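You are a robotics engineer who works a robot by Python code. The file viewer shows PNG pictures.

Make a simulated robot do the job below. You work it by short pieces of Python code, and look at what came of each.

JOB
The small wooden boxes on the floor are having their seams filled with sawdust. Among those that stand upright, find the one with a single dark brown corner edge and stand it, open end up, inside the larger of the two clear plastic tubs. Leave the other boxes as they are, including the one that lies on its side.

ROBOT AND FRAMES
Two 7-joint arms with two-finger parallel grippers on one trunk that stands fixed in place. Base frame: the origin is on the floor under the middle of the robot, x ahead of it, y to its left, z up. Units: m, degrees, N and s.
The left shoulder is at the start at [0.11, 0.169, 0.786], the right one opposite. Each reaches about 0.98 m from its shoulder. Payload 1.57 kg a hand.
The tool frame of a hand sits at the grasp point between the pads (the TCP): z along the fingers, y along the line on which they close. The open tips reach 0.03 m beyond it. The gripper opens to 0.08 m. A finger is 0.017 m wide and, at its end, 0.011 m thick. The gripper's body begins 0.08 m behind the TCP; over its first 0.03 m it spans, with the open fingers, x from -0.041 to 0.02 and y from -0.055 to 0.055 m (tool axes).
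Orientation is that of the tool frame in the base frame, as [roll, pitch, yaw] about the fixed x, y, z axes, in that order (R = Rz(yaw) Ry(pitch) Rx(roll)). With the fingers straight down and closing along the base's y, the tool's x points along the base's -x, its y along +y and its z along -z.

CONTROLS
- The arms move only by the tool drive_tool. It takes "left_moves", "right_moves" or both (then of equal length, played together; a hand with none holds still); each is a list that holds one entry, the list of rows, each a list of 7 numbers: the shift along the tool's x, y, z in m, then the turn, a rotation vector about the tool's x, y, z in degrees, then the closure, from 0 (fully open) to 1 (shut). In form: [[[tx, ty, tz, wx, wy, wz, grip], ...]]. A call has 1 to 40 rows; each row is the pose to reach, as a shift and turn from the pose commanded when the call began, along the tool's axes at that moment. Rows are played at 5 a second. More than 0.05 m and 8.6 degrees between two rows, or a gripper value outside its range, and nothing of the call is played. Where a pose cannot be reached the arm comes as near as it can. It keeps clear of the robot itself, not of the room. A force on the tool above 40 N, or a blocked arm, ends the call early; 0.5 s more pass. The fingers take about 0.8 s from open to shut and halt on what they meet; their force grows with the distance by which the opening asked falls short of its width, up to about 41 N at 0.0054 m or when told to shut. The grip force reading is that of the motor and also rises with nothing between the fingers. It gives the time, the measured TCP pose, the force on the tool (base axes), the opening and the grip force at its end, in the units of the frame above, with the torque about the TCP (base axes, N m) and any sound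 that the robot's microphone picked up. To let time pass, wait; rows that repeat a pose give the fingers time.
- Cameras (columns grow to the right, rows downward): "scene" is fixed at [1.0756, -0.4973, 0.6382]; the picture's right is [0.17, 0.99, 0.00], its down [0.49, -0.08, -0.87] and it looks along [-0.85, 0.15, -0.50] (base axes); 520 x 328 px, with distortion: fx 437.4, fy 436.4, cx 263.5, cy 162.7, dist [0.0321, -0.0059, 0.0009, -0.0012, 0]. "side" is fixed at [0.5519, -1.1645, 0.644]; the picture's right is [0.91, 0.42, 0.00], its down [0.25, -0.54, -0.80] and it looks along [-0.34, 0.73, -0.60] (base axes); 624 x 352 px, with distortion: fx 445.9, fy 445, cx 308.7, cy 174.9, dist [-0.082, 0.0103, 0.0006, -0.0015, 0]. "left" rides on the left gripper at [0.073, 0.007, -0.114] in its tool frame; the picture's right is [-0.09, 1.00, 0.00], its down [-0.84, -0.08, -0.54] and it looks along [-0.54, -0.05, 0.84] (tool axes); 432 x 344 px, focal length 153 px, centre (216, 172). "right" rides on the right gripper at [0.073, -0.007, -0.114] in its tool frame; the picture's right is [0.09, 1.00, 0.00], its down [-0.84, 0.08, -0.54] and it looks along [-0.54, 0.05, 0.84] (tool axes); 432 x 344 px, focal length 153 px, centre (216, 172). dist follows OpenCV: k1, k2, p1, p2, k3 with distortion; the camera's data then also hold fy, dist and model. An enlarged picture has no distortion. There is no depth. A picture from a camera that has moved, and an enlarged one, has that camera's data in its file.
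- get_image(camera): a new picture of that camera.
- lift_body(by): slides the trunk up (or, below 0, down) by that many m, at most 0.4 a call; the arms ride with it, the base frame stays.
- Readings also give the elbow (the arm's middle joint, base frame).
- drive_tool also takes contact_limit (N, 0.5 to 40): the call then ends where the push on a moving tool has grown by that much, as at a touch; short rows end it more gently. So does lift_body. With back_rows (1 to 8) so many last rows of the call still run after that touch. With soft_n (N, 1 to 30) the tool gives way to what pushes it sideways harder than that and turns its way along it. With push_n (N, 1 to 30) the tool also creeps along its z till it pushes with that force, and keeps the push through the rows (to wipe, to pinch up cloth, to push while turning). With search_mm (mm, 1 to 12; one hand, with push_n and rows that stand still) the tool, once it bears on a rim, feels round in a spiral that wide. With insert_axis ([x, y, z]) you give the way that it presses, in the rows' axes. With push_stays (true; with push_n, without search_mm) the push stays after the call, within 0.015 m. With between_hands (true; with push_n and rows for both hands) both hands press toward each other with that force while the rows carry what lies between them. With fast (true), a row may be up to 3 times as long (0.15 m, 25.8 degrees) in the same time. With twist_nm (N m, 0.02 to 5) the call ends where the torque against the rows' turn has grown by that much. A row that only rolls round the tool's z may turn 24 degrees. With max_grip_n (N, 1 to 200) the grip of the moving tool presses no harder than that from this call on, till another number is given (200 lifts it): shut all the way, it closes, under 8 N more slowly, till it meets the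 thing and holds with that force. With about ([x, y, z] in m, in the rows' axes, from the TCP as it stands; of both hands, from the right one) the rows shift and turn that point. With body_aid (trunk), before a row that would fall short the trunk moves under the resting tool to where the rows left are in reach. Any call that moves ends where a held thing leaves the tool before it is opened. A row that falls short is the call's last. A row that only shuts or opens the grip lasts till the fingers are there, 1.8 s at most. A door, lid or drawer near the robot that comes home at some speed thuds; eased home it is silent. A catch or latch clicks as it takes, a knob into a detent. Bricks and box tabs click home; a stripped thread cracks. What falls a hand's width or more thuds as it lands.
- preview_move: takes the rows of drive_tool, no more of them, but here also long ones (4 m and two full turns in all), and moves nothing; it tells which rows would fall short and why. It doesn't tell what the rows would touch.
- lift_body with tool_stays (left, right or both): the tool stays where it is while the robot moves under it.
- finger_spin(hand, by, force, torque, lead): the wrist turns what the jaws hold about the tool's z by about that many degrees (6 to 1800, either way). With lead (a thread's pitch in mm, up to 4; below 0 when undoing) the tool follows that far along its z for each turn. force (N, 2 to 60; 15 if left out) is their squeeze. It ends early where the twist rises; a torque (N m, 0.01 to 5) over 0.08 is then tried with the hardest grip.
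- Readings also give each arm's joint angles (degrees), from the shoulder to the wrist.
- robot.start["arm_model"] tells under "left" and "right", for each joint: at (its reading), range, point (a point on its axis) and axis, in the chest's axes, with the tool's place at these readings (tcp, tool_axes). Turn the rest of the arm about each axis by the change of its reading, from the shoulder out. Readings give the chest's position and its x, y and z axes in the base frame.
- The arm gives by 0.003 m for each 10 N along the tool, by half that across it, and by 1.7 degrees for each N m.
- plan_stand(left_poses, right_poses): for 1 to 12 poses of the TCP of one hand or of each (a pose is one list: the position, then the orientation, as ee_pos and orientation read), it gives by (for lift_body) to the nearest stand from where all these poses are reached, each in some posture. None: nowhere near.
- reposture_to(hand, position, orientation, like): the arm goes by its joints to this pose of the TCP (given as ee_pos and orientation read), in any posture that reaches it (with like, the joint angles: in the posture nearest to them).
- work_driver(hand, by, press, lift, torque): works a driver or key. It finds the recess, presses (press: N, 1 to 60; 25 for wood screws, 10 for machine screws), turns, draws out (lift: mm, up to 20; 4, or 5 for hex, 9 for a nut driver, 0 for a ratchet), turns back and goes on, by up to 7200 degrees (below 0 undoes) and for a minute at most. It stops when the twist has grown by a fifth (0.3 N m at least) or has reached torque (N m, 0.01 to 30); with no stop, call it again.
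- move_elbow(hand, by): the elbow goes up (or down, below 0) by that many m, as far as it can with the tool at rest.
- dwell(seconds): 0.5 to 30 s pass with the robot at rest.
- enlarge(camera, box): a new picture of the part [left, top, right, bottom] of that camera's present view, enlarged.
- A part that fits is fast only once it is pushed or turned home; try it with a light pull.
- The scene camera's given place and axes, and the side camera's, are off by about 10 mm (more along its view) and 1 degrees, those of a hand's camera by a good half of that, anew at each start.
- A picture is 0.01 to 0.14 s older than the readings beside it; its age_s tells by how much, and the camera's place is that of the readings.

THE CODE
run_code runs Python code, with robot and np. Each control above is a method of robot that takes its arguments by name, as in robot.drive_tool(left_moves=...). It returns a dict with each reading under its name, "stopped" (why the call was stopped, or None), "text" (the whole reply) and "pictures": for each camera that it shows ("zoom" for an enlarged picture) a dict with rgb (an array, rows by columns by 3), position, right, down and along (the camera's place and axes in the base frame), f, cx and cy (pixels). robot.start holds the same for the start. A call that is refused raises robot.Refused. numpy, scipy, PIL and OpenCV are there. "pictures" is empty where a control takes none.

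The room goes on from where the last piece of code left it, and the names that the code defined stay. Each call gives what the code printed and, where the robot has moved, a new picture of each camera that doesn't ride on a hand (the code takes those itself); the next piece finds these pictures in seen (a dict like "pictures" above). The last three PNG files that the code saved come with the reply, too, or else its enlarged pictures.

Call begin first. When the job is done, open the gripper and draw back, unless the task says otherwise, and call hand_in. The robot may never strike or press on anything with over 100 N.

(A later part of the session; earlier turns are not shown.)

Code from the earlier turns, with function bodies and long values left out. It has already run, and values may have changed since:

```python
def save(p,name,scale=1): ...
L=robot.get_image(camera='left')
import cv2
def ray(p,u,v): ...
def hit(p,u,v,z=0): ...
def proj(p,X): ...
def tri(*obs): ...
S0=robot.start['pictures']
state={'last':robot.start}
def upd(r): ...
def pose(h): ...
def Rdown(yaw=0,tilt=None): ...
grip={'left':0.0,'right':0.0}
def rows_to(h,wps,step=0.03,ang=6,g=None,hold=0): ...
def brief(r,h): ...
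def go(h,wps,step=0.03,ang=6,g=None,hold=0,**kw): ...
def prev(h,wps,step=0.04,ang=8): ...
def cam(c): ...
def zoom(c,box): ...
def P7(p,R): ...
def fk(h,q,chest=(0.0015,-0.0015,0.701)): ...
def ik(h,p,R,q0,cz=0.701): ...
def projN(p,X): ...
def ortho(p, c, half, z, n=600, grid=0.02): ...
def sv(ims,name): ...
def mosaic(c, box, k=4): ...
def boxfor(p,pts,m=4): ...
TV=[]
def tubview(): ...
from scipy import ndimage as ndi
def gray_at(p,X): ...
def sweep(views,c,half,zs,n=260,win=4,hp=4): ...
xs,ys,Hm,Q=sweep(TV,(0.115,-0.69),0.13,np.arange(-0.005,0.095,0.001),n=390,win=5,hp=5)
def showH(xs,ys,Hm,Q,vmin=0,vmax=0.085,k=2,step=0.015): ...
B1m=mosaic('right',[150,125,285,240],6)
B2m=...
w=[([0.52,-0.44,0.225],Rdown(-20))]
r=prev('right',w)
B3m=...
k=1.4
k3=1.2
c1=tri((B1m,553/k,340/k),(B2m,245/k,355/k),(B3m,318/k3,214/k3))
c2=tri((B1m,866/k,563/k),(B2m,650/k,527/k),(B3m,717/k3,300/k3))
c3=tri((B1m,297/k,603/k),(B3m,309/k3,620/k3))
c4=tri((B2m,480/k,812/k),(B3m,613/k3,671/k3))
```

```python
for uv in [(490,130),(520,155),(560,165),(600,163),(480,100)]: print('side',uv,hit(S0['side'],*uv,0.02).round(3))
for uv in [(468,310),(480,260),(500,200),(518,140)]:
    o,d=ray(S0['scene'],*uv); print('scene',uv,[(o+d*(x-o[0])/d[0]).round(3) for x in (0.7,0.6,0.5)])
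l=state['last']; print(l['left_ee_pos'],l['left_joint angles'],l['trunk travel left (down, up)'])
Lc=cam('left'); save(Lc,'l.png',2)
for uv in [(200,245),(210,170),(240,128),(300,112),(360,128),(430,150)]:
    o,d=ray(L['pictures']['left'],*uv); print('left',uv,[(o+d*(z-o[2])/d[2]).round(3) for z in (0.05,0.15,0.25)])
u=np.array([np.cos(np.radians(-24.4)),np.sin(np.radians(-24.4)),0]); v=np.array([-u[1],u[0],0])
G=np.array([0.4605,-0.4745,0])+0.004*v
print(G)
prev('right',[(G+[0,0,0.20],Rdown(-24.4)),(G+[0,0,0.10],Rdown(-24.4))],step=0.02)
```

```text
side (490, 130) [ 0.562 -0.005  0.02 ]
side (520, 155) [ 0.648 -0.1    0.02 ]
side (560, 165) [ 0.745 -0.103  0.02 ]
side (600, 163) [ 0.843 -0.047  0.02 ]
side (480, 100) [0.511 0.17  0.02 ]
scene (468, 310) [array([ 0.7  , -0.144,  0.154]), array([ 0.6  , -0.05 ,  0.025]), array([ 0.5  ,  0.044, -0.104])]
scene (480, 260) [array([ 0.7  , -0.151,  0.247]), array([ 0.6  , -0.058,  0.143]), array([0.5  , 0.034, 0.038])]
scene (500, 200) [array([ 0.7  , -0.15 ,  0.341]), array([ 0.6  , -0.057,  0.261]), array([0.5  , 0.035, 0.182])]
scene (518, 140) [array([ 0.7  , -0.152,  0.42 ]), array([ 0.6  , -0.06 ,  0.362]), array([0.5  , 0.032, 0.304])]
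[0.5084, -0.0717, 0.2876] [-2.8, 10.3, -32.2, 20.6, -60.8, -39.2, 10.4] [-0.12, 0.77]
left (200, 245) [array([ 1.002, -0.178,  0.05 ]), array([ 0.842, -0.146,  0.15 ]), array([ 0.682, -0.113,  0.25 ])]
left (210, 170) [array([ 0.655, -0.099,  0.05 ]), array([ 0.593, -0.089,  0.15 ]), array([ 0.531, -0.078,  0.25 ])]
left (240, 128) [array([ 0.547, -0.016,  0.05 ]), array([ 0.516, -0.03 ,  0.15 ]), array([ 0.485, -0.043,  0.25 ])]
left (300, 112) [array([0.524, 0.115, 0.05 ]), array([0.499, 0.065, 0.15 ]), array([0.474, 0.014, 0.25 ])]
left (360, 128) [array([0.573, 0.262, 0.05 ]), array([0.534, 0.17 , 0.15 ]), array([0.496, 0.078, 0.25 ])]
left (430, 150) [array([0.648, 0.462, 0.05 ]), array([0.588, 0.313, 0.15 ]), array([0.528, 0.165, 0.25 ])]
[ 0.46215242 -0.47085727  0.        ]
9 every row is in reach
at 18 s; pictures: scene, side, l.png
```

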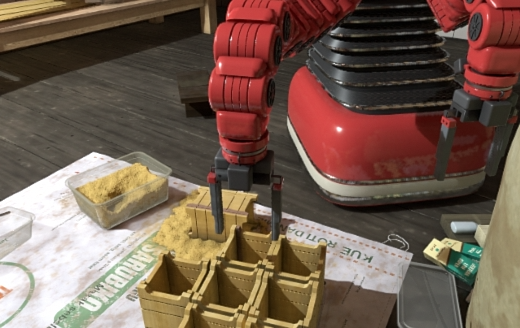

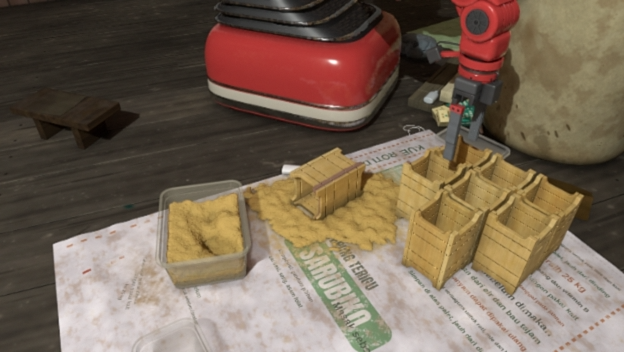

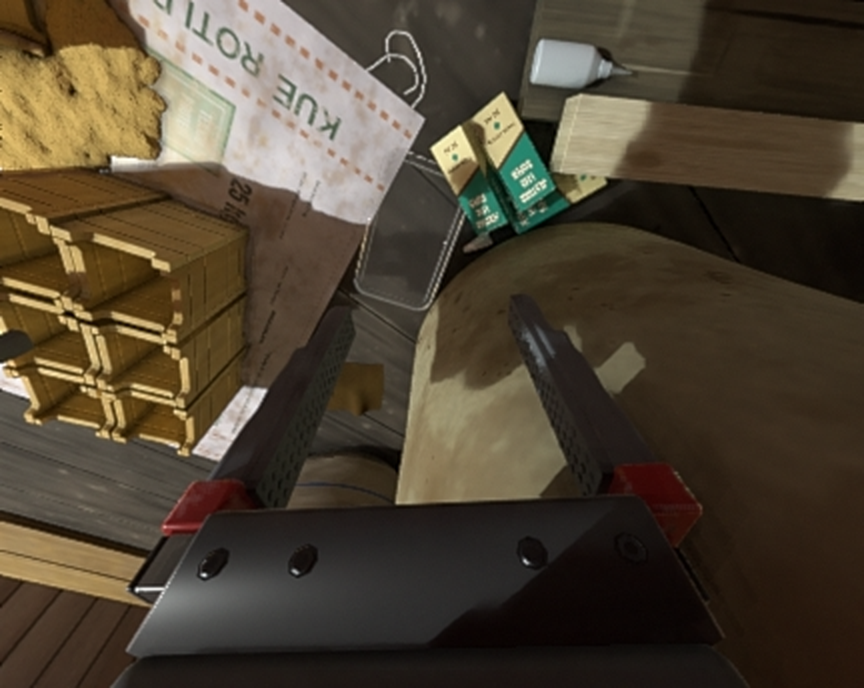

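```python
w=[([0.43,-0.14,0.275],Rdown(0))]
r=prev('left',w)
if 'every row' in r['text']: go('left',w,hold=1)
prev('right',[(G+[0,0,0.25],Rdown(-24.4)),([0.30,-0.62,0.25],Rdown(-40)),([0.07,-0.70,0.25],Rdown(-53)),([0.07,-0.70,0.14],Rdown(-53))],step=0.03)
for z in (0.11,0.14,0.17): print(robot.plan_stand(right_poses=[P7([0.07,-0.70,z],Rdown(-53))])['by'])
```

```text
3 every row is in reach
stopped: None | t 20.8 pos [0.4297, -0.1388, 0.2754] ori [179.9, -0.2, 180.0] F [0.2, 0.0, 0.4] T [0.03, 0.03, -0.01] gap 0.0799 gf 0.1 q [-16.0, 9.1, -36.7, 22.1, -72.7, -38.9, 17.6] elb [0.2459, -0.0813, 0.4991] chest [0.0016, -0.0014, 0.6942]
24 every row is in reach
0.0
0.0
0.0
at 21 s; pictures: scene, side
```

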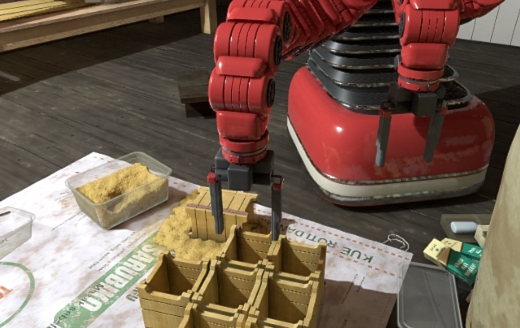

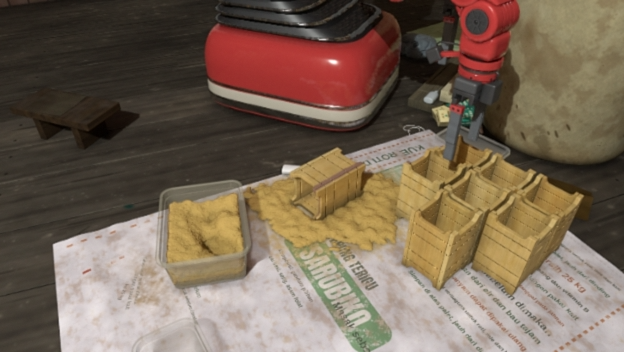

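```python
import copy
TC=np.array([0.118,-0.693]); ta=np.radians(-54); tu=np.array([np.cos(ta),np.sin(ta)]); tv=np.array([-tu[1],tu[0]])
TV2=[dict(p) for p in TV]
X,Y=np.meshgrid(xs,ys); A_=(X-TC[0])*tu[0]+(Y-TC[1])*tu[1]; B_=(X-TC[0])*tv[0]+(Y-TC[1])*tv[1]
mask=(np.abs(A_)<0.07)&(np.abs(B_)<0.045)
H2=Hm.copy(); px=xs[1]-xs[0]
def hpf(g):
    g=cv2.GaussianBlur(g,(0,0),0.7); g=g-cv2.GaussianBlur(g,(0,0),3); return g/np.sqrt(cv2.GaussianBlur(g*g,(0,0),6)+1e-5)
for it in range(4):
    Hs=cv2.GaussianBlur(ndi.median_filter(H2,9).astype(np.float32),(0,0),2); P=np.stack([X,Y,Hs],-1)
    Gs=[];
    for p in TV2:
        g,ok=gray_at(p,P); Gs.append(hpf(g)*ndi.binary_erosion(ok,iterations=6))
    out=[]
    for i,p in enumerate(TV2):
        ref=(sum(Gs)-Gs[i])*mask
        cc=np.array([[ (np.roll(Gs[i],(dy,dx),(0,1))*ref).sum() for dx in range(-5,6)] for dy in range(-5,6)])
        j,k_=np.unravel_index(cc[1:-1,1:-1].argmax(),(9,9)); j+=1;k_+=1
        sub=lambda a,b,c:0.5*(a-c)/(a-2*b+c)
        dy=j-5+sub(*cc[j-1:j+2,k_]); dx=k_-5+sub(*cc[j,k_-1:k_+2])
        p['position']=p['position']+np.array([dx*px,-dy*px,0])*0.7; out.append((round(dx,2),round(dy,2)))
    print(out)
    xs,ys,H2,Q2=sweep(TV2,(0.115,-0.69),0.13,np.arange(0.0,0.075,0.001),n=390,win=4,hp=3)
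sv(showH(xs,ys,H2,Q2,vmax=0.075,step=0.0125),'h.png')
```

```text
[(np.float64(1.55), np.float64(-1.69)), (np.float64(0.96), np.float64(-0.44)), (np.float64(-1.14), np.float64(0.74)), (np.float64(0.12), np.float64(-1.7)), (np.float64(-1.88), np.float64(1.8)), (np.float64(0.01), np.float64(2.16))]
[(np.float64(0.27), np.float64(-0.09)), (np.float64(0.24), np.float64(-0.18)), (np.float64(0.14), np.float64(-0.35)), (np.float64(-0.49), np.float64(-0.14)), (np.float64(-0.47), np.float64(0.36)), (np.float64(0.18), np.float64(0.47))]
[(np.float64(0.07), np.float64(-0.01)), (np.float64(0.06), np.float64(-0.06)), (np.float64(-0.0), np.float64(-0.07)), (np.float64(-0.11), np.float64(-0.05)), (np.float64(-0.09), np.float64(0.08)), (np.float64(0.06), np.float64(0.11))]
[(np.float64(0.02), np.float64(0.0)), (np.float64(0.01), np.float64(-0.02)), (np.float64(-0.02), np.float64(-0.03)), (np.float64(-0.04), np.float64(-0.03)), (np.float64(-0.02), np.float64(0.02)), (np.float64(0.03), np.float64(0.04))]
at 21 s; pictures: h.png
```

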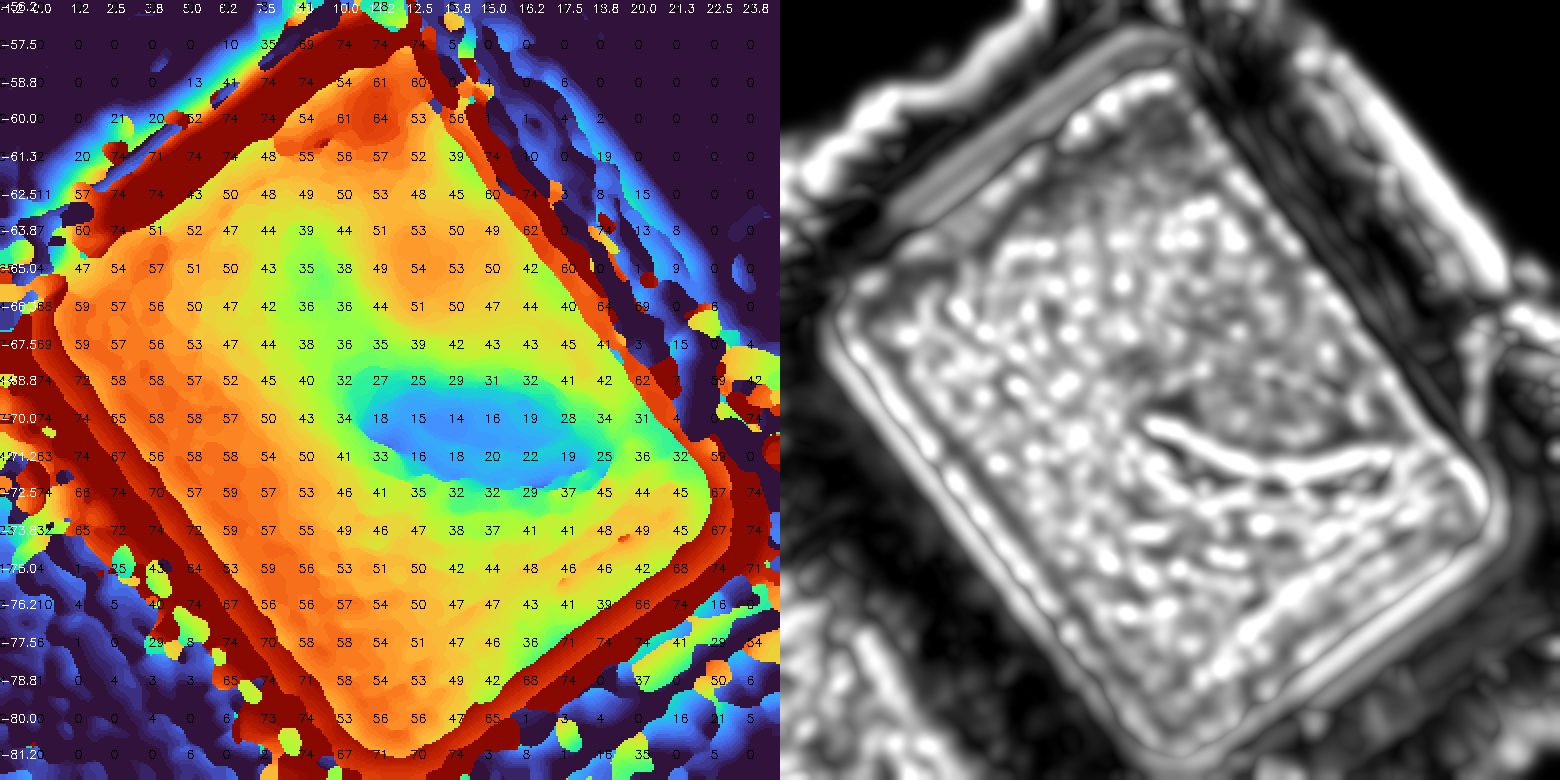

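```python
from scipy.optimize import linprog
TC=np.array([0.116,-0.698]); ta=np.radians(-55); tu=np.array([np.cos(ta),np.sin(ta)]); tv=np.array([-tu[1],tu[0]])
Hs=ndi.median_filter(H2,7)
def hat(P): return ndi.map_coordinates(Hs,[(ys[0]-P[:,1])/px,(P[:,0]-xs[0])/px],order=1)
ring=[];off=[]
for s in np.linspace(-0.043,0.043,19):
    o=np.clip((0.034-abs(s))/0.01,0,1)*0.008
    for q in [(s,0.042),(s,-0.042),(0.042,s),(-0.042,s)]: ring.append(q);off.append(o)
ring=np.array(ring);off=np.array(off)
res=[]
for dyaw in (-15,-8,0,8,15):
    c_,s_=np.cos(ta+np.radians(dyaw)),np.sin(ta+np.radians(dyaw)); Rr=ring@np.array([[c_,s_],[-s_,c_]])
    for a in np.arange(-0.04,0.041,0.005):
        for b in (-0.01,-0.005,0,0.005,0.01):
            P=TC+a*tu+b*tv+Rr
            if np.abs((P-TC)@tu).max()>0.084 or np.abs((P-TC)@tv).max()>0.058: continue
            h=hat(P)-off
            s=linprog([1,0,0],A_ub=-np.c_[np.ones(len(ring)),ring],b_ub=-h,bounds=[(None,None)]*3)
            feet=hat(TC+a*tu+b*tv+np.array([[-1,-1],[-1,1],[1,1],[1,-1]])*0.041@np.array([[c_,s_],[-s_,c_]]))
            res.append((np.degrees(np.hypot(*s.x[1:])),dyaw,a,b,s.x[0],feet))
for r_ in sorted(res,key=lambda r:r[0])[:15]: print('tilt %.1f dyaw %d a %.3f b %.3f z %.3f'%r_[:5],(r_[5]*1000).round())
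print()
for r_ in res:
    if r_[1]==0 and r_[3]==0: print('tilt %.1f dyaw %d a %.3f b %.3f z %.3f'%r_[:5],(r_[5]*1000).round())
```

```text
tilt 0.1 dyaw 0 a -0.025 b 0.000 z 0.053 [52. 53. 29. 51.]
tilt 0.7 dyaw 0 a -0.040 b -0.010 z 0.057 [57. 54. 37. 57.]
tilt 0.9 dyaw 0 a -0.005 b 0.000 z 0.053 [53. 53. 19. 52.]
tilt 1.0 dyaw 0 a -0.010 b 0.000 z 0.053 [52. 51. 21. 52.]
tilt 1.0 dyaw -8 a -0.000 b -0.005 z 0.055 [52. 54. 15. 56.]
tilt 1.0 dyaw -15 a -0.000 b 0.005 z 0.053 [45. 52. 21. 54.]
tilt 1.3 dyaw 0 a -0.025 b -0.005 z 0.054 [55. 53. 24. 55.]
tilt 1.3 dyaw -8 a -0.035 b -0.005 z 0.056 [56. 54. 22. 57.]
tilt 1.4 dyaw -8 a -0.010 b 0.000 z 0.053 [48. 52. 18. 54.]
tilt 1.4 dyaw -8 a 0.005 b -0.005 z 0.055 [52. 54. 23. 57.]
tilt 1.5 dyaw 0 a 0.005 b 0.000 z 0.055 [53. 54. 19. 53.]
tilt 1.7 dyaw 0 a -0.015 b -0.005 z 0.054 [54. 51. 19. 54.]
tilt 1.7 dyaw 0 a -0.015 b 0.000 z 0.053 [53. 51. 20. 53.]
tilt 1.8 dyaw -8 a -0.015 b 0.005 z 0.051 [47. 48. 20. 53.]
tilt 1.8 dyaw -15 a -0.015 b 0.000 z 0.053 [47. 50. 17. 55.]

tilt 11.2 dyaw 0 a -0.040 b 0.000 z 0.057 [56. 60. 43. 53.]
tilt 5.3 dyaw 0 a -0.035 b 0.000 z 0.055 [56. 58. 39. 53.]
tilt 14.5 dyaw 0 a -0.030 b 0.000 z 0.054 [52. 55. 33. 52.]
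tilt 0.1 dyaw 0 a -0.025 b 0.000 z 0.053 [52. 53. 29. 51.]
tilt 17.9 dyaw 0 a -0.020 b 0.000 z 0.053 [52. 51. 26. 53.]
tilt 1.7 dyaw 0 a -0.015 b 0.000 z 0.053 [53. 51. 20. 53.]
tilt 1.0 dyaw 0 a -0.010 b 0.000 z 0.053 [52. 51. 21. 52.]
tilt 0.9 dyaw 0 a -0.005 b 0.000 z 0.053 [53. 53. 19. 52.]
tilt 3.2 dyaw 0 a -0.000 b 0.000 z 0.053 [52. 54. 22. 51.]
tilt 1.5 dyaw 0 a 0.005 b 0.000 z 0.055 [53. 54. 19. 53.]
tilt 12.3 dyaw 0 a 0.010 b 0.000 z 0.054 [54. 54. 16. 53.]
tilt 2.4 dyaw 0 a 0.015 b 0.000 z 0.054 [54. 53. 26. 54.]
tilt 7.5 dyaw 0 a 0.020 b 0.000 z 0.053 [54. 51. 43. 54.]
tilt 6.6 dyaw 0 a 0.025 b 0.000 z 0.051 [55. 49. 43. 52.]
tilt 3.3 dyaw 0 a 0.030 b 0.000 z 0.052 [53. 47. 48. 51.]
tilt 6.3 dyaw 0 a 0.035 b 0.000 z 0.052 [53. 45. 48. 54.]
tilt 2.5 dyaw 0 a 0.040 b 0.000 z 0.052 [53. 44. 51. 51.]
at 21 s; pictures: none, as the robot has not moved
```

```python
res=[]
for dyaw in (-12,-6,0,6,12):
    c_,s_=np.cos(ta+np.radians(dyaw)),np.sin(ta+np.radians(dyaw)); Rr=ring@np.array([[c_,s_],[-s_,c_]])
    for a in np.arange(-0.04,0.041,0.005):
        for b in (-0.01,-0.005,0,0.005,0.01):
            P=TC+a*tu+b*tv+Rr
            if np.abs((P-TC)@tu).max()>0.084 or np.abs((P-TC)@tv).max()>0.058: continue
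            h=hat(P)-off; ts=[]
            for cm in [(.006,0),(-.006,0),(0,.006),(0,-.006)]:
                s=linprog([1,*cm],A_ub=-np.c_[np.ones(len(ring)),ring],b_ub=-h,bounds=[(None,None)]*3); ts.append(np.degrees(np.hypot(*s.x[1:])))
            feet=hat(TC+a*tu+b*tv+np.array([[-1,-1],[-1,1],[1,1],[1,-1]])*0.041@np.array([[c_,s_],[-s_,c_]]))
            res.append((max(ts),dyaw,a,b,s.x[0],feet))
for r_ in sorted(res,key=lambda r:r[0])[:20]: print('tilt %.1f dyaw %d a %.3f b %.3f z %.3f'%r_[:5],(r_[5]*1000).round())
state['last']=robot.dwell(seconds=0.5); brief(state['last'],'right')
go('right',[(G+[0,0,0.19],Rdown(-24.4))],g=0.45,hold=3)
B4=cam('right'); save(B4,'r.png',2.5)
```

```text
tilt 0.8 dyaw -6 a -0.010 b 0.000 z 0.053 [49. 52. 18. 54.]
tilt 1.7 dyaw 0 a -0.015 b -0.005 z 0.054 [54. 51. 19. 54.]
tilt 2.2 dyaw 0 a 0.030 b 0.010 z 0.049 [48. 46. 47. 50.]
tilt 2.4 dyaw -6 a 0.025 b 0.010 z 0.050 [45. 46. 48. 52.]
tilt 3.4 dyaw 6 a 0.035 b 0.010 z 0.050 [52. 47. 47. 48.]
tilt 3.5 dyaw 0 a 0.035 b 0.010 z 0.050 [49. 46. 48. 49.]
tilt 3.5 dyaw 0 a 0.030 b 0.005 z 0.051 [51. 47. 49. 51.]
tilt 3.6 dyaw -6 a 0.025 b 0.005 z 0.051 [49. 47. 48. 53.]
tilt 3.8 dyaw -6 a 0.030 b 0.010 z 0.049 [45. 45. 49. 52.]
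tilt 3.9 dyaw -6 a -0.015 b 0.010 z 0.049 [46. 47. 26. 49.]
tilt 3.9 dyaw 6 a -0.005 b -0.005 z 0.053 [56. 51. 20. 51.]
tilt 4.0 dyaw -6 a 0.030 b 0.005 z 0.050 [49. 46. 48. 52.]
tilt 4.2 dyaw -12 a -0.020 b 0.000 z 0.053 [50. 48. 18. 55.]
tilt 4.3 dyaw -6 a 0.035 b 0.010 z 0.049 [46. 45. 49. 51.]
tilt 4.7 dyaw -6 a 0.030 b 0.000 z 0.051 [51. 46. 48. 53.]
tilt 4.7 dyaw -6 a 0.025 b 0.000 z 0.052 [51. 47. 47. 54.]
tilt 4.8 dyaw 6 a 0.035 b 0.005 z 0.051 [53. 46. 47. 49.]
tilt 4.9 dyaw 0 a 0.035 b 0.005 z 0.051 [52. 46. 49. 52.]
tilt 4.9 dyaw -12 a 0.020 b 0.005 z 0.051 [45. 46. 43. 54.]
tilt 4.9 dyaw 0 a 0.040 b 0.010 z 0.050 [49. 45. 49. 49.]
stopped: None | t 21.3 pos [0.5221, -0.4402, 0.2254] ori [179.9, 0.1, 160.0] F [-0.3, 0.7, -0.3] T [-0.02, 0.03, 0.02] gap 0.0798 gf 0.1 q [-8.0, 11.3, 33.5, 14.2, 53.0, -35.5, -3.8] elb [0.3448, -0.3627, 0.4763] chest [0.0016, -0.0014, 0.6942]
stopped: None | t 23.3 pos [0.4638, -0.4691, 0.1888] ori [-179.8, 0.0, 155.6] F [-0.3, 0.6, -0.1] T [0.02, 0.01, -0.01] gap 0.0437 gf 0.0 q [5.4, 8.3, 31.7, 17.5, 57.0, -35.0, 0.7] elb [0.2827, -0.3914, 0.446] chest [0.0018, -0.0009, 0.6907]
at 23 s; pictures: scene, side, r.png
```

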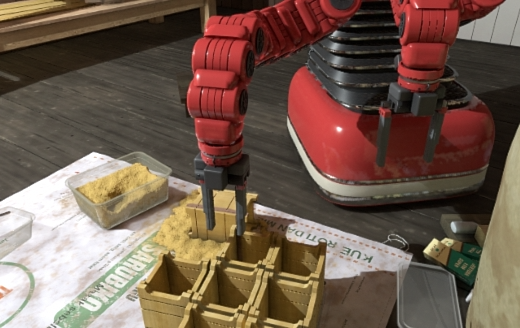

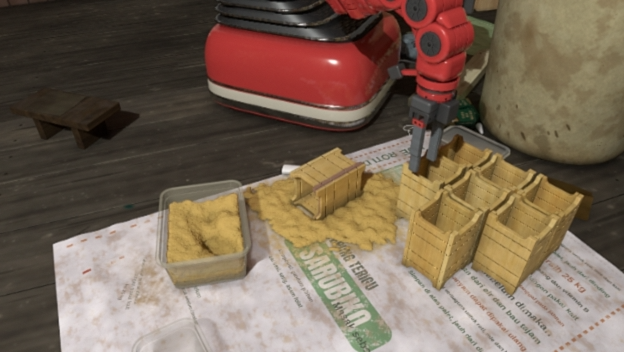

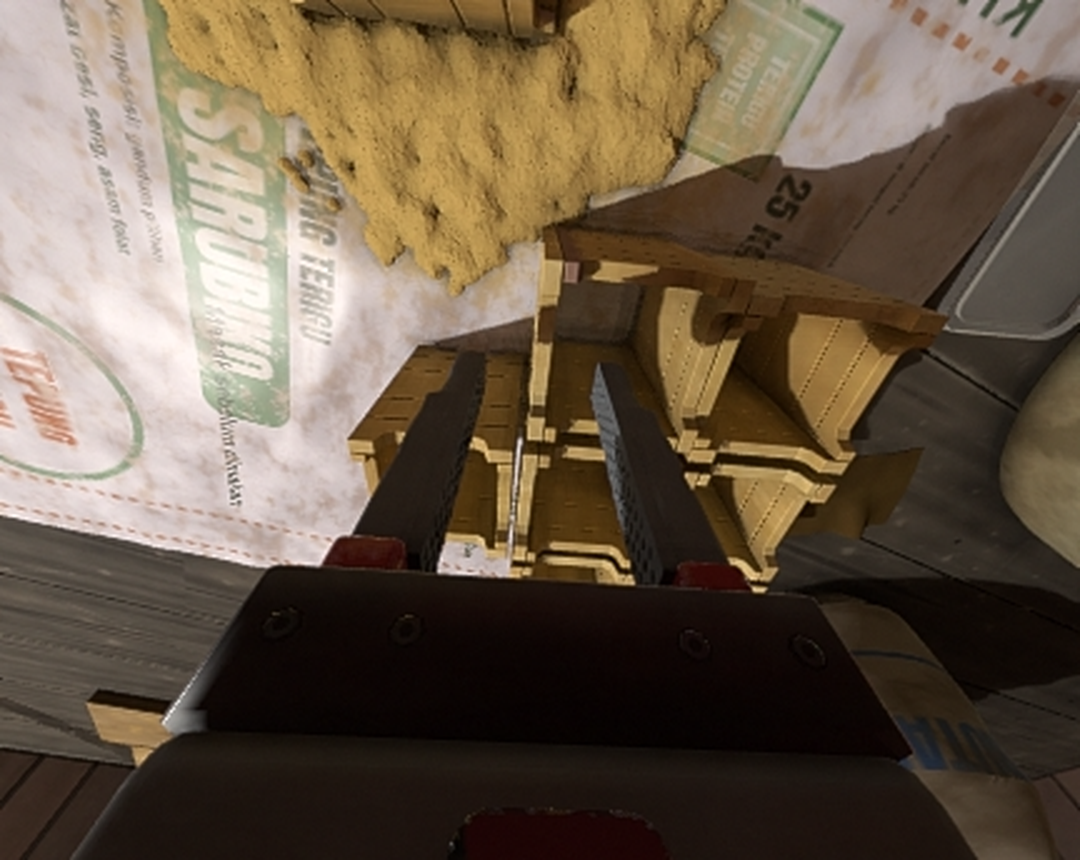

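```python
go('right',[(G+[0,0,0.14],Rdown(-24.4))],step=0.01,hold=1,contact_limit=4)
B5=cam('right'); B5m=mosaic('right',[160,40,350,235],5); save(B5m,'z1.png',1.1)
z=zoom('side',[380,110,500,230]); save(z,'z2.png',2)
z=zoom('scene',[180,170,300,280]); save(z,'z3.png',2)
```

```text
stopped: None | t 26.4 pos [0.4618, -0.473, 0.1396] ori [-179.8, -0.1, 155.6] F [0.1, -0.1, 0.3] T [0.02, 0.02, -0.01] gap 0.0437 gf 0.1 q [2.1, 8.1, 29.4, 14.7, 51.5, -32.0, -4.1] elb [0.2925, -0.3789, 0.4198] chest [0.0017, -0.0009, 0.6906]
at 26 s; pictures: scene, side, z1.png, z2.png, z3.png
```

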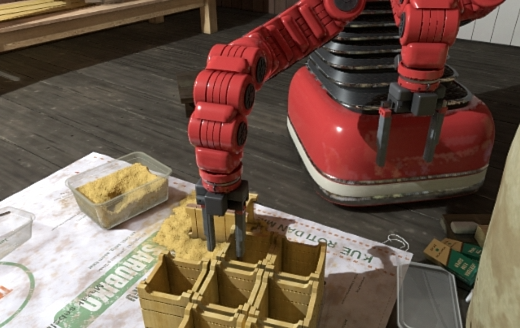

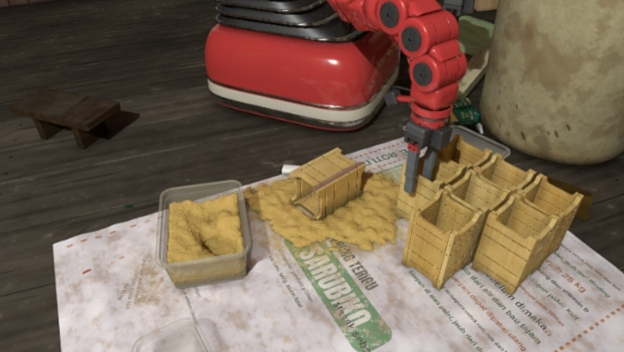

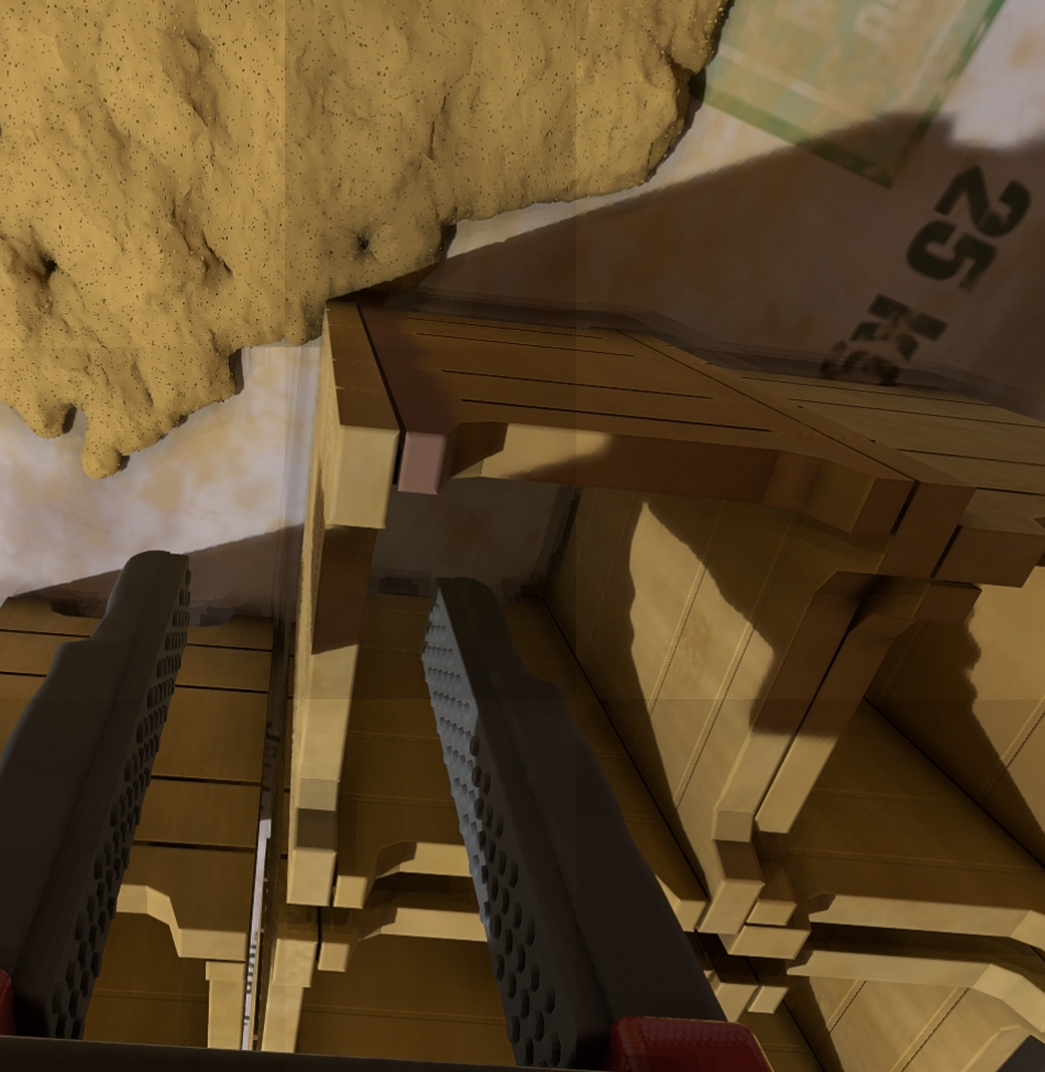

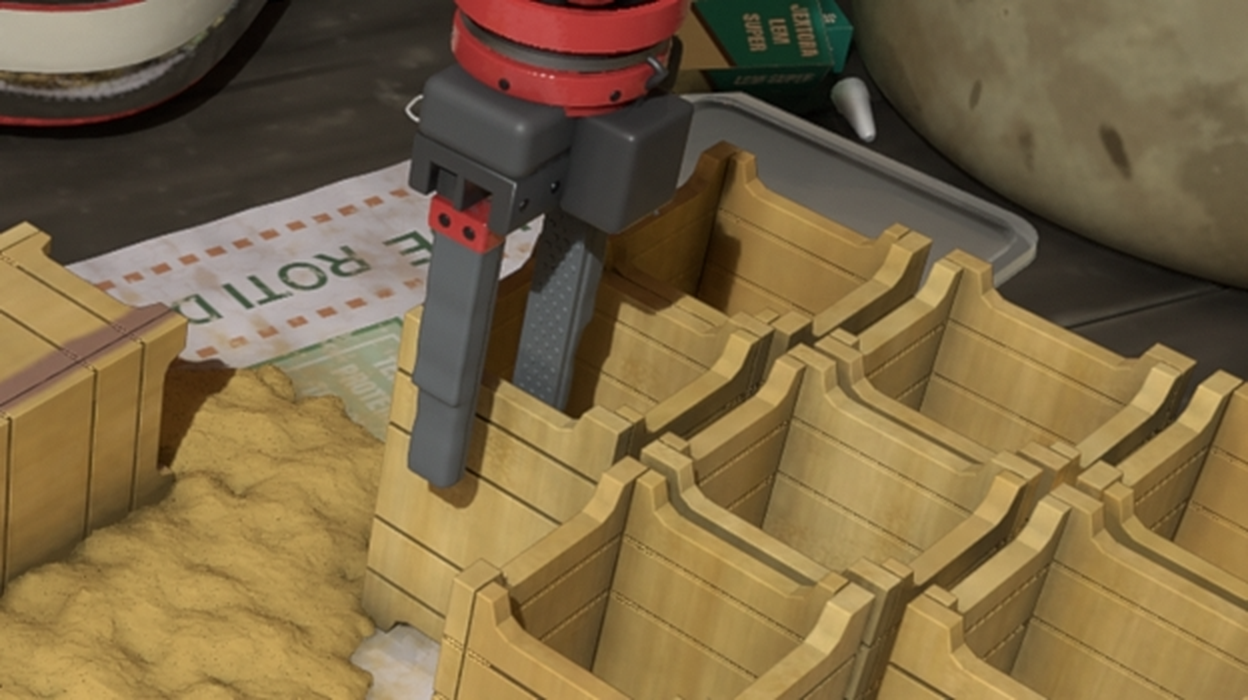

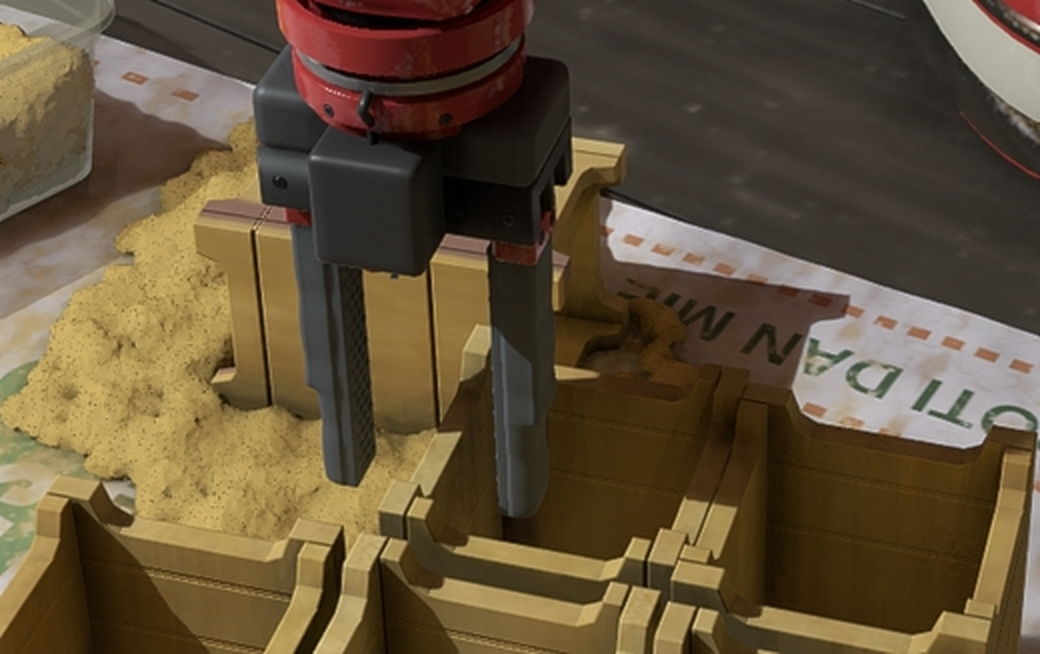

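```python
p,_=pose('right'); G2=np.array([p[0],p[1],0])+0.0012*v
go('right',[(G2+[0,0,0.103],Rdown(-24.4))],step=0.008,hold=1,contact_limit=4)
r=go('right',[(pose('right')[0],None)],g=0.75,hold=2)
B6m=mosaic('right',[160,40,430,235],4); save(B6m,'z1.png',1)
```

```text
stopped: None | t 28.3 pos [0.4619, -0.4713, 0.1036] ori [180.0, -0.1, 155.6] F [1.1, 0.2, -0.3] T [-0.03, 0.02, 0.0] gap 0.0437 gf 0.0 q [-0.2, 8.7, 27.3, 12.0, 47.0, -29.6, -8.4] elb [0.3018, -0.3689, 0.4008] chest [0.0018, -0.0009, 0.6906]
stopped: None | t 29.3 pos [0.4608, -0.4715, 0.1017] ori [180.0, -0.1, 155.7] F [0.1, 0.0, 1.0] T [-0.01, 0.0, 0.0] gap 0.0201 gf 0.0 q [-0.2, 8.7, 27.3, 12.0, 47.0, -29.6, -8.5] elb [0.3003, -0.368, 0.4] chest [0.0017, -0.0009, 0.6906]
at 29 s; pictures: scene, side, z1.png
```

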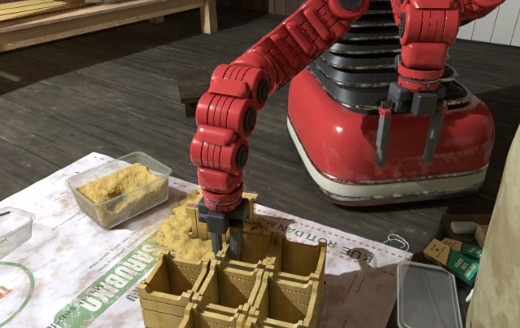

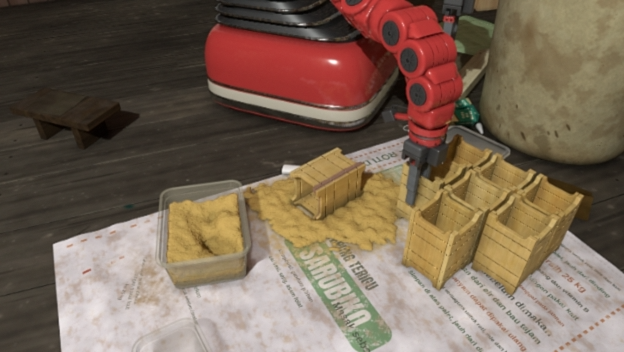

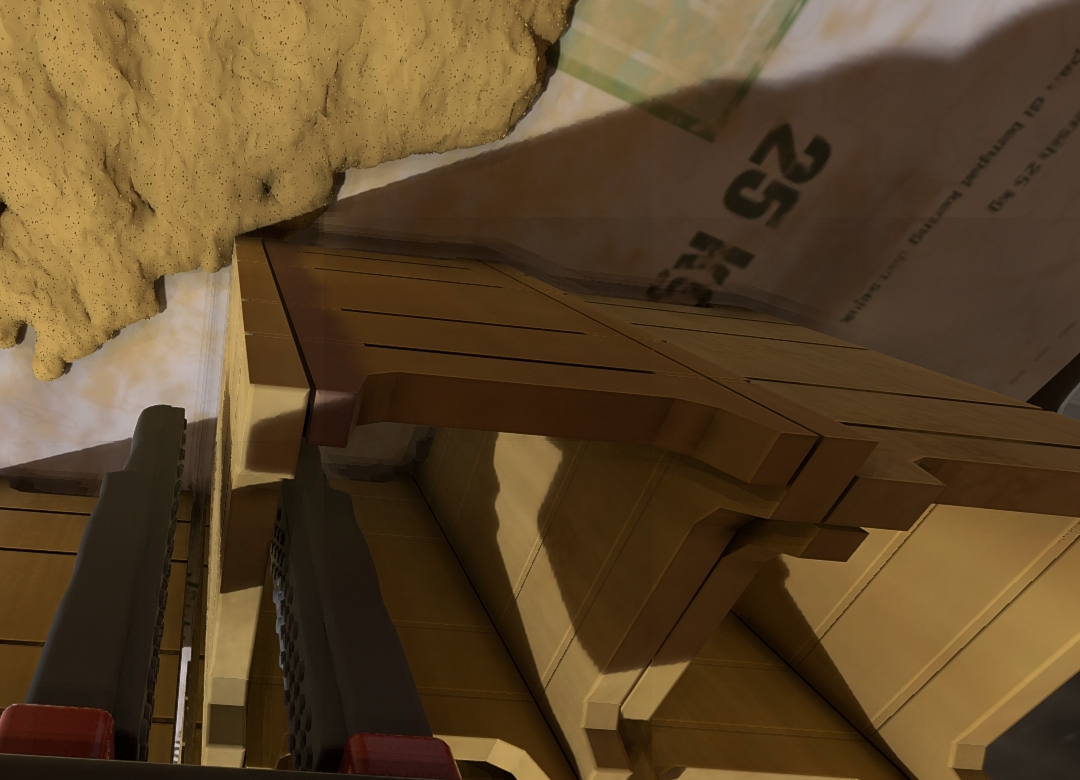

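```python
rows=[[0,0.0012,0,0,0,0,g] for g in (0.75,0.75,0.8,0.85,0.9,0.95,1,1,1,1)]
r=upd(robot.drive_tool(right_moves=[rows],max_grip_n=32)); grip['right']=1.0; brief(r,'right')
r=upd(robot.dwell(seconds=1.0)); brief(r,'right')
B7m=mosaic('right',[160,40,430,235],4); save(B7m,'z1.png',1)
```

```text
stopped: None | t 31.7 pos [0.4628, -0.4714, 0.1015] ori [179.9, 0.0, 155.7] F [-1.4, 1.2, 0.9] T [-0.03, 0.03, 0.03] gap 0.0078 gf 30.1 q [-0.1, 8.6, 27.3, 12.2, 47.3, -29.6, -8.2] elb [0.3003, -0.368, 0.4] chest [0.0017, -0.0008, 0.6906]
stopped: None | t 32.7 pos [0.4627, -0.4714, 0.1014] ori [179.9, 0.0, 155.7] F [-0.7, 0.8, 1.3] T [-0.04, -0.02, 0.01] gap 0.0078 gf 30.3 q [-0.1, 8.6, 27.3, 12.2, 47.3, -29.6, -8.2] elb [0.3003, -0.368, 0.4] chest [0.0017, -0.0008, 0.6906]
at 33 s; pictures: scene, side, z1.png
```

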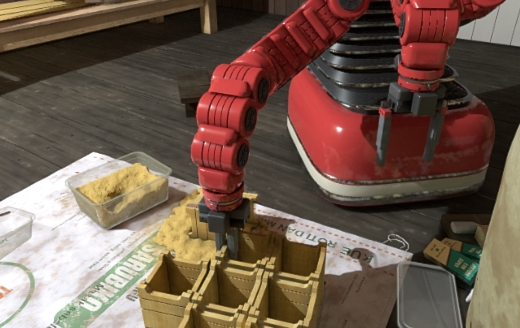

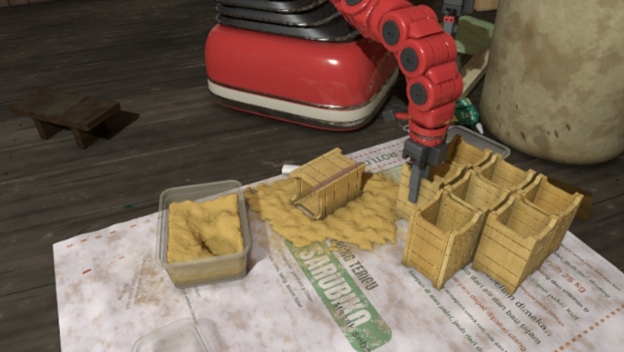

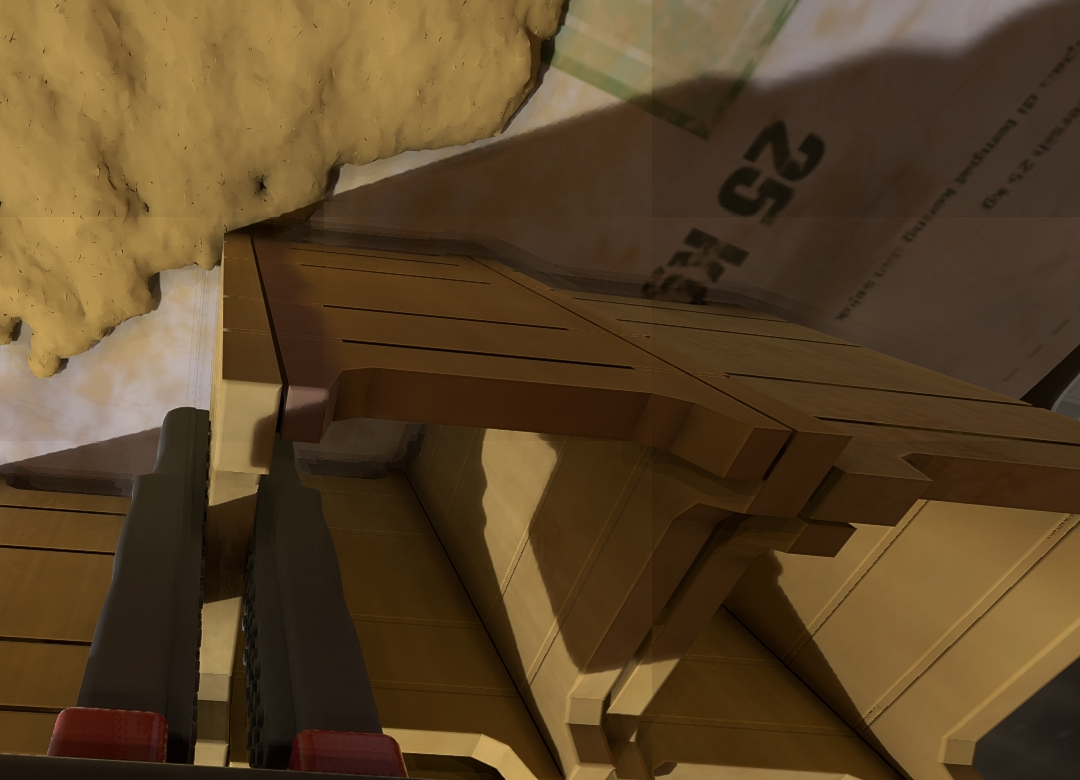

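```python
p0,R0=pose('right'); zgrasp=p0[2]
go('right',[(p0+[0,0,0.004]-0.002*v,None),(p0+[0,0,0.015]-0.007*v-0.002*u,None),(p0+[0,0,0.035]-0.011*v-0.006*u,None)],step=0.004,hold=1,contact_limit=10)
r=upd(robot.dwell(seconds=1.5)); brief(r,'right')
B8m=mosaic('right',[160,40,430,235],4); save(B8m,'z1.png',1)
z=zoom('side',[370,110,520,260]); save(z,'z2.png',2)
```

```text
stopped: None | t 35.6 pos [0.4528, -0.4792, 0.137] ori [180.0, 0.0, 155.7] F [0.5, 0.5, -1.4] T [-0.02, 0.02, 0.01] gap 0.0078 gf 30.3 q [3.9, 7.7, 29.4, 15.2, 52.4, -32.1, -4.6] elb [0.2797, -0.3822, 0.4167] chest [0.0018, -0.001, 0.6906]
stopped: None | t 37.1 pos [0.4526, -0.4793, 0.1369] ori [179.9, 0.0, 155.6] F [0.5, -0.2, -2.0] T [-0.03, 0.05, 0.0] gap 0.0078 gf 29.9 q [3.9, 7.8, 29.4, 15.1, 52.4, -32.1, -4.6] elb [0.2797, -0.3822, 0.4167] chest [0.0018, -0.001, 0.6906]
at 37 s; pictures: scene, side, z1.png, z2.png
```

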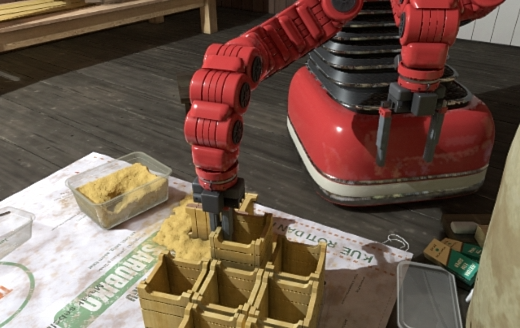

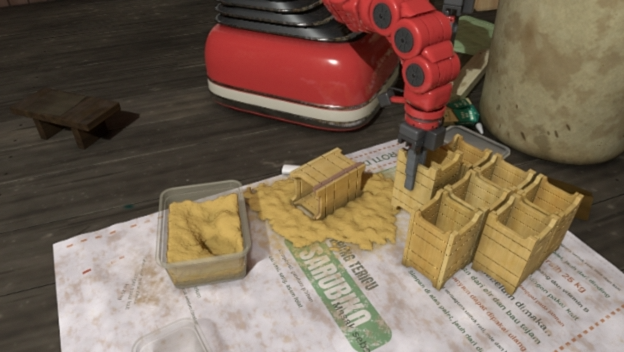

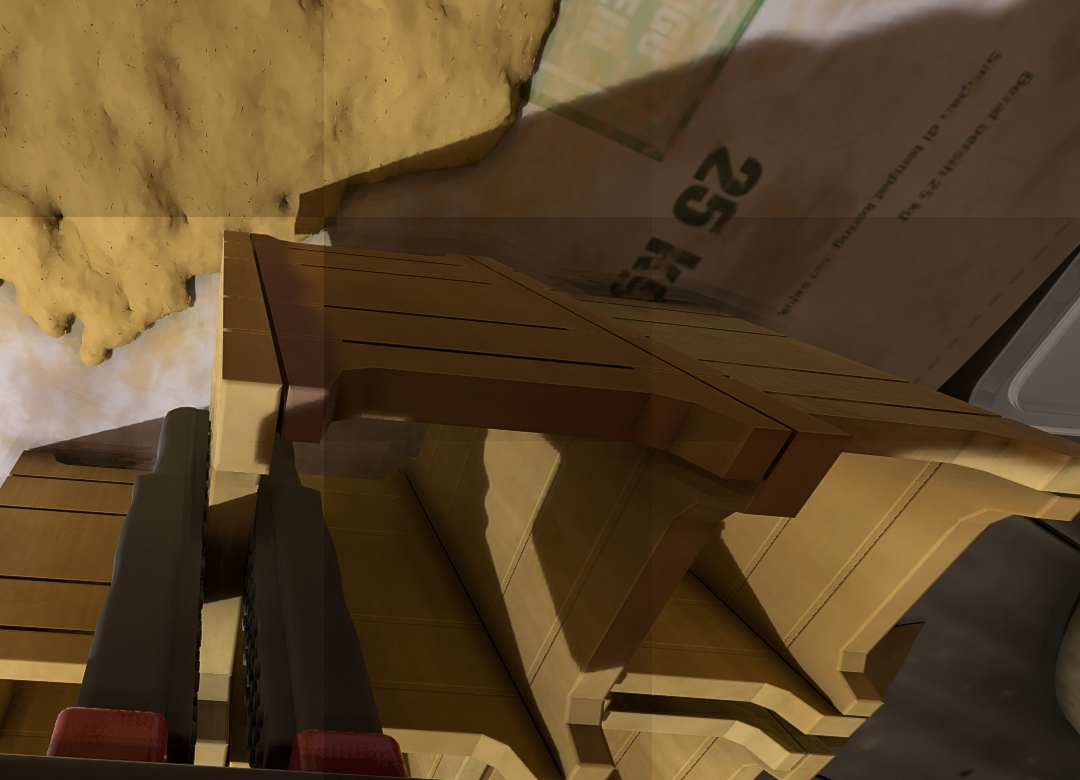

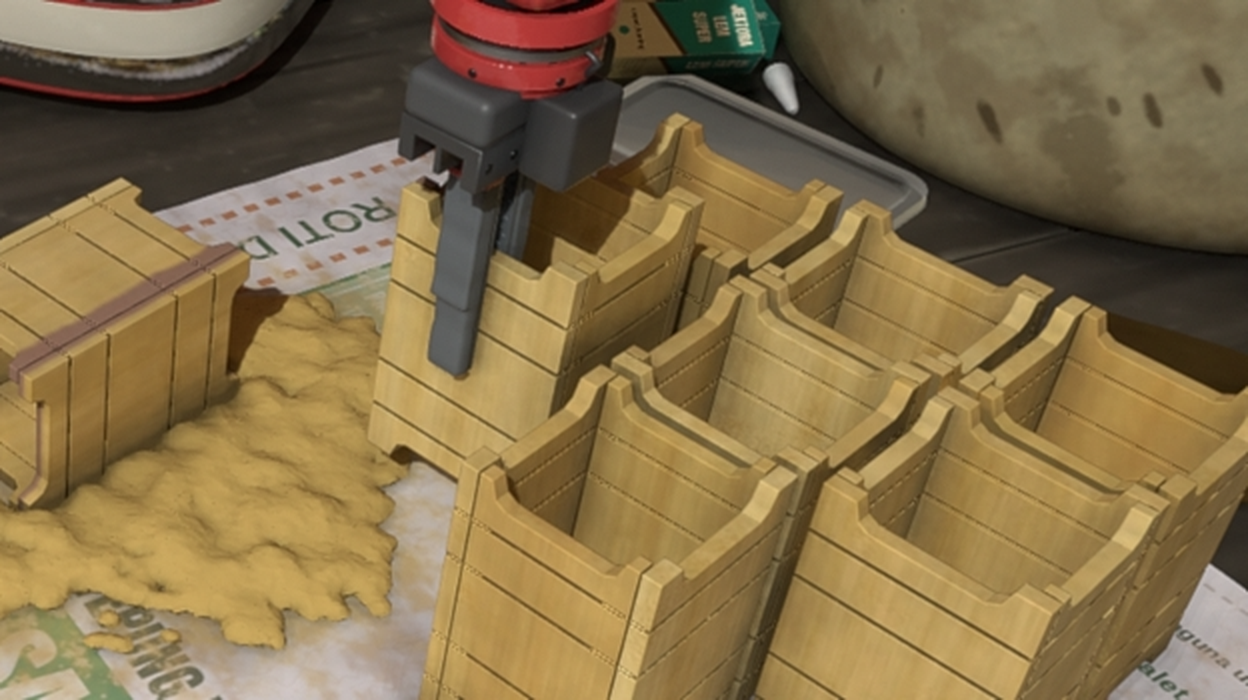

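```python
p0,R0=pose('right')
go('right',[(np.r_[(p0-0.004*v-0.004*u)[:2],0.21],None)],step=0.008,hold=1,contact_limit=6)
r=upd(robot.lift_body(by=0.05)); brief(r,'right'); print(r['left_ee_pos'])
yawP=-56.0
def tcp_for(a,b,yaw,z):
    c=TC+a*tu+b*tv; y=np.radians(yaw); vv=np.array([-np.sin(y),np.cos(y)])
    return np.r_[c-0.041*vv,z]
PT=tcp_for(0.029,0.005,yawP,0.26); print(PT)
w=[([0.30,-0.63,0.26],Rdown(-40)),(PT,Rdown(yawP))]
prev('right',w,step=0.02)
```

```text
stopped: None | t 40.8 pos [0.4471, -0.4795, 0.2112] ori [180.0, 0.0, 155.6] F [-0.4, -0.5, -2.2] T [-0.07, 0.06, -0.04] gap 0.0078 gf 30.1 q [13.7, 8.7, 30.7, 20.0, 57.7, -36.9, 1.4] elb [0.2675, -0.4033, 0.4495] chest [0.0018, -0.001, 0.6906]
stopped: None | t 42.1 pos [0.4464, -0.4811, 0.2601] ori [180.0, 0.0, 155.6] F [0.5, 0.4, -1.2] T [-0.09, 0.07, 0.03] gap 0.0078 gf 30.2 q [15.5, 8.7, 28.8, 20.3, 54.5, -37.0, 0.8] elb [0.268, -0.4039, 0.5001] chest [0.0022, -0.0013, 0.7482]
[0.4296, -0.1372, 0.326]
[ 0.10273894 -0.74181444  0.26      ]
23 every row is in reach
at 42 s; pictures: scene, side
```

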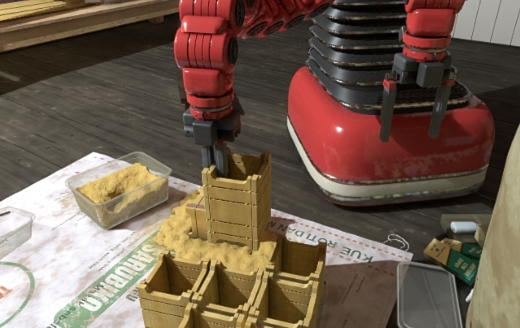

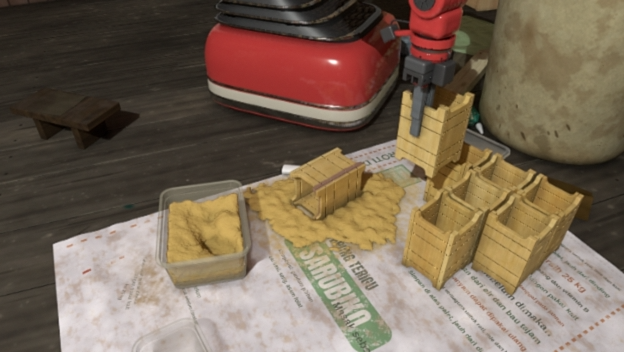

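```python
go('right',w,step=0.014,hold=2)
C1=cam('right'); save(C1,'r.png',2.5)
z=zoom('side',[110,90,330,300]); save(z,'z2.png',2)
z=zoom('scene',[30,60,220,240]); save(z,'z3.png',2)
```

```text
stopped: None | t 49.2 pos [0.1009, -0.7426, 0.2589] ori [179.9, -0.6, 124.3] F [0.5, -1.1, -2.7] T [-0.04, 0.03, 0.01] gap 0.0078 gf 31.1 q [66.3, 24.2, 16.1, 2.1, 9.0, -27.9, -42.5] elb [0.1322, -0.5573, 0.5725] chest [0.0005, -0.0015, 0.7426]
at 49 s; pictures: scene, side, r.png, z2.png, z3.png
```

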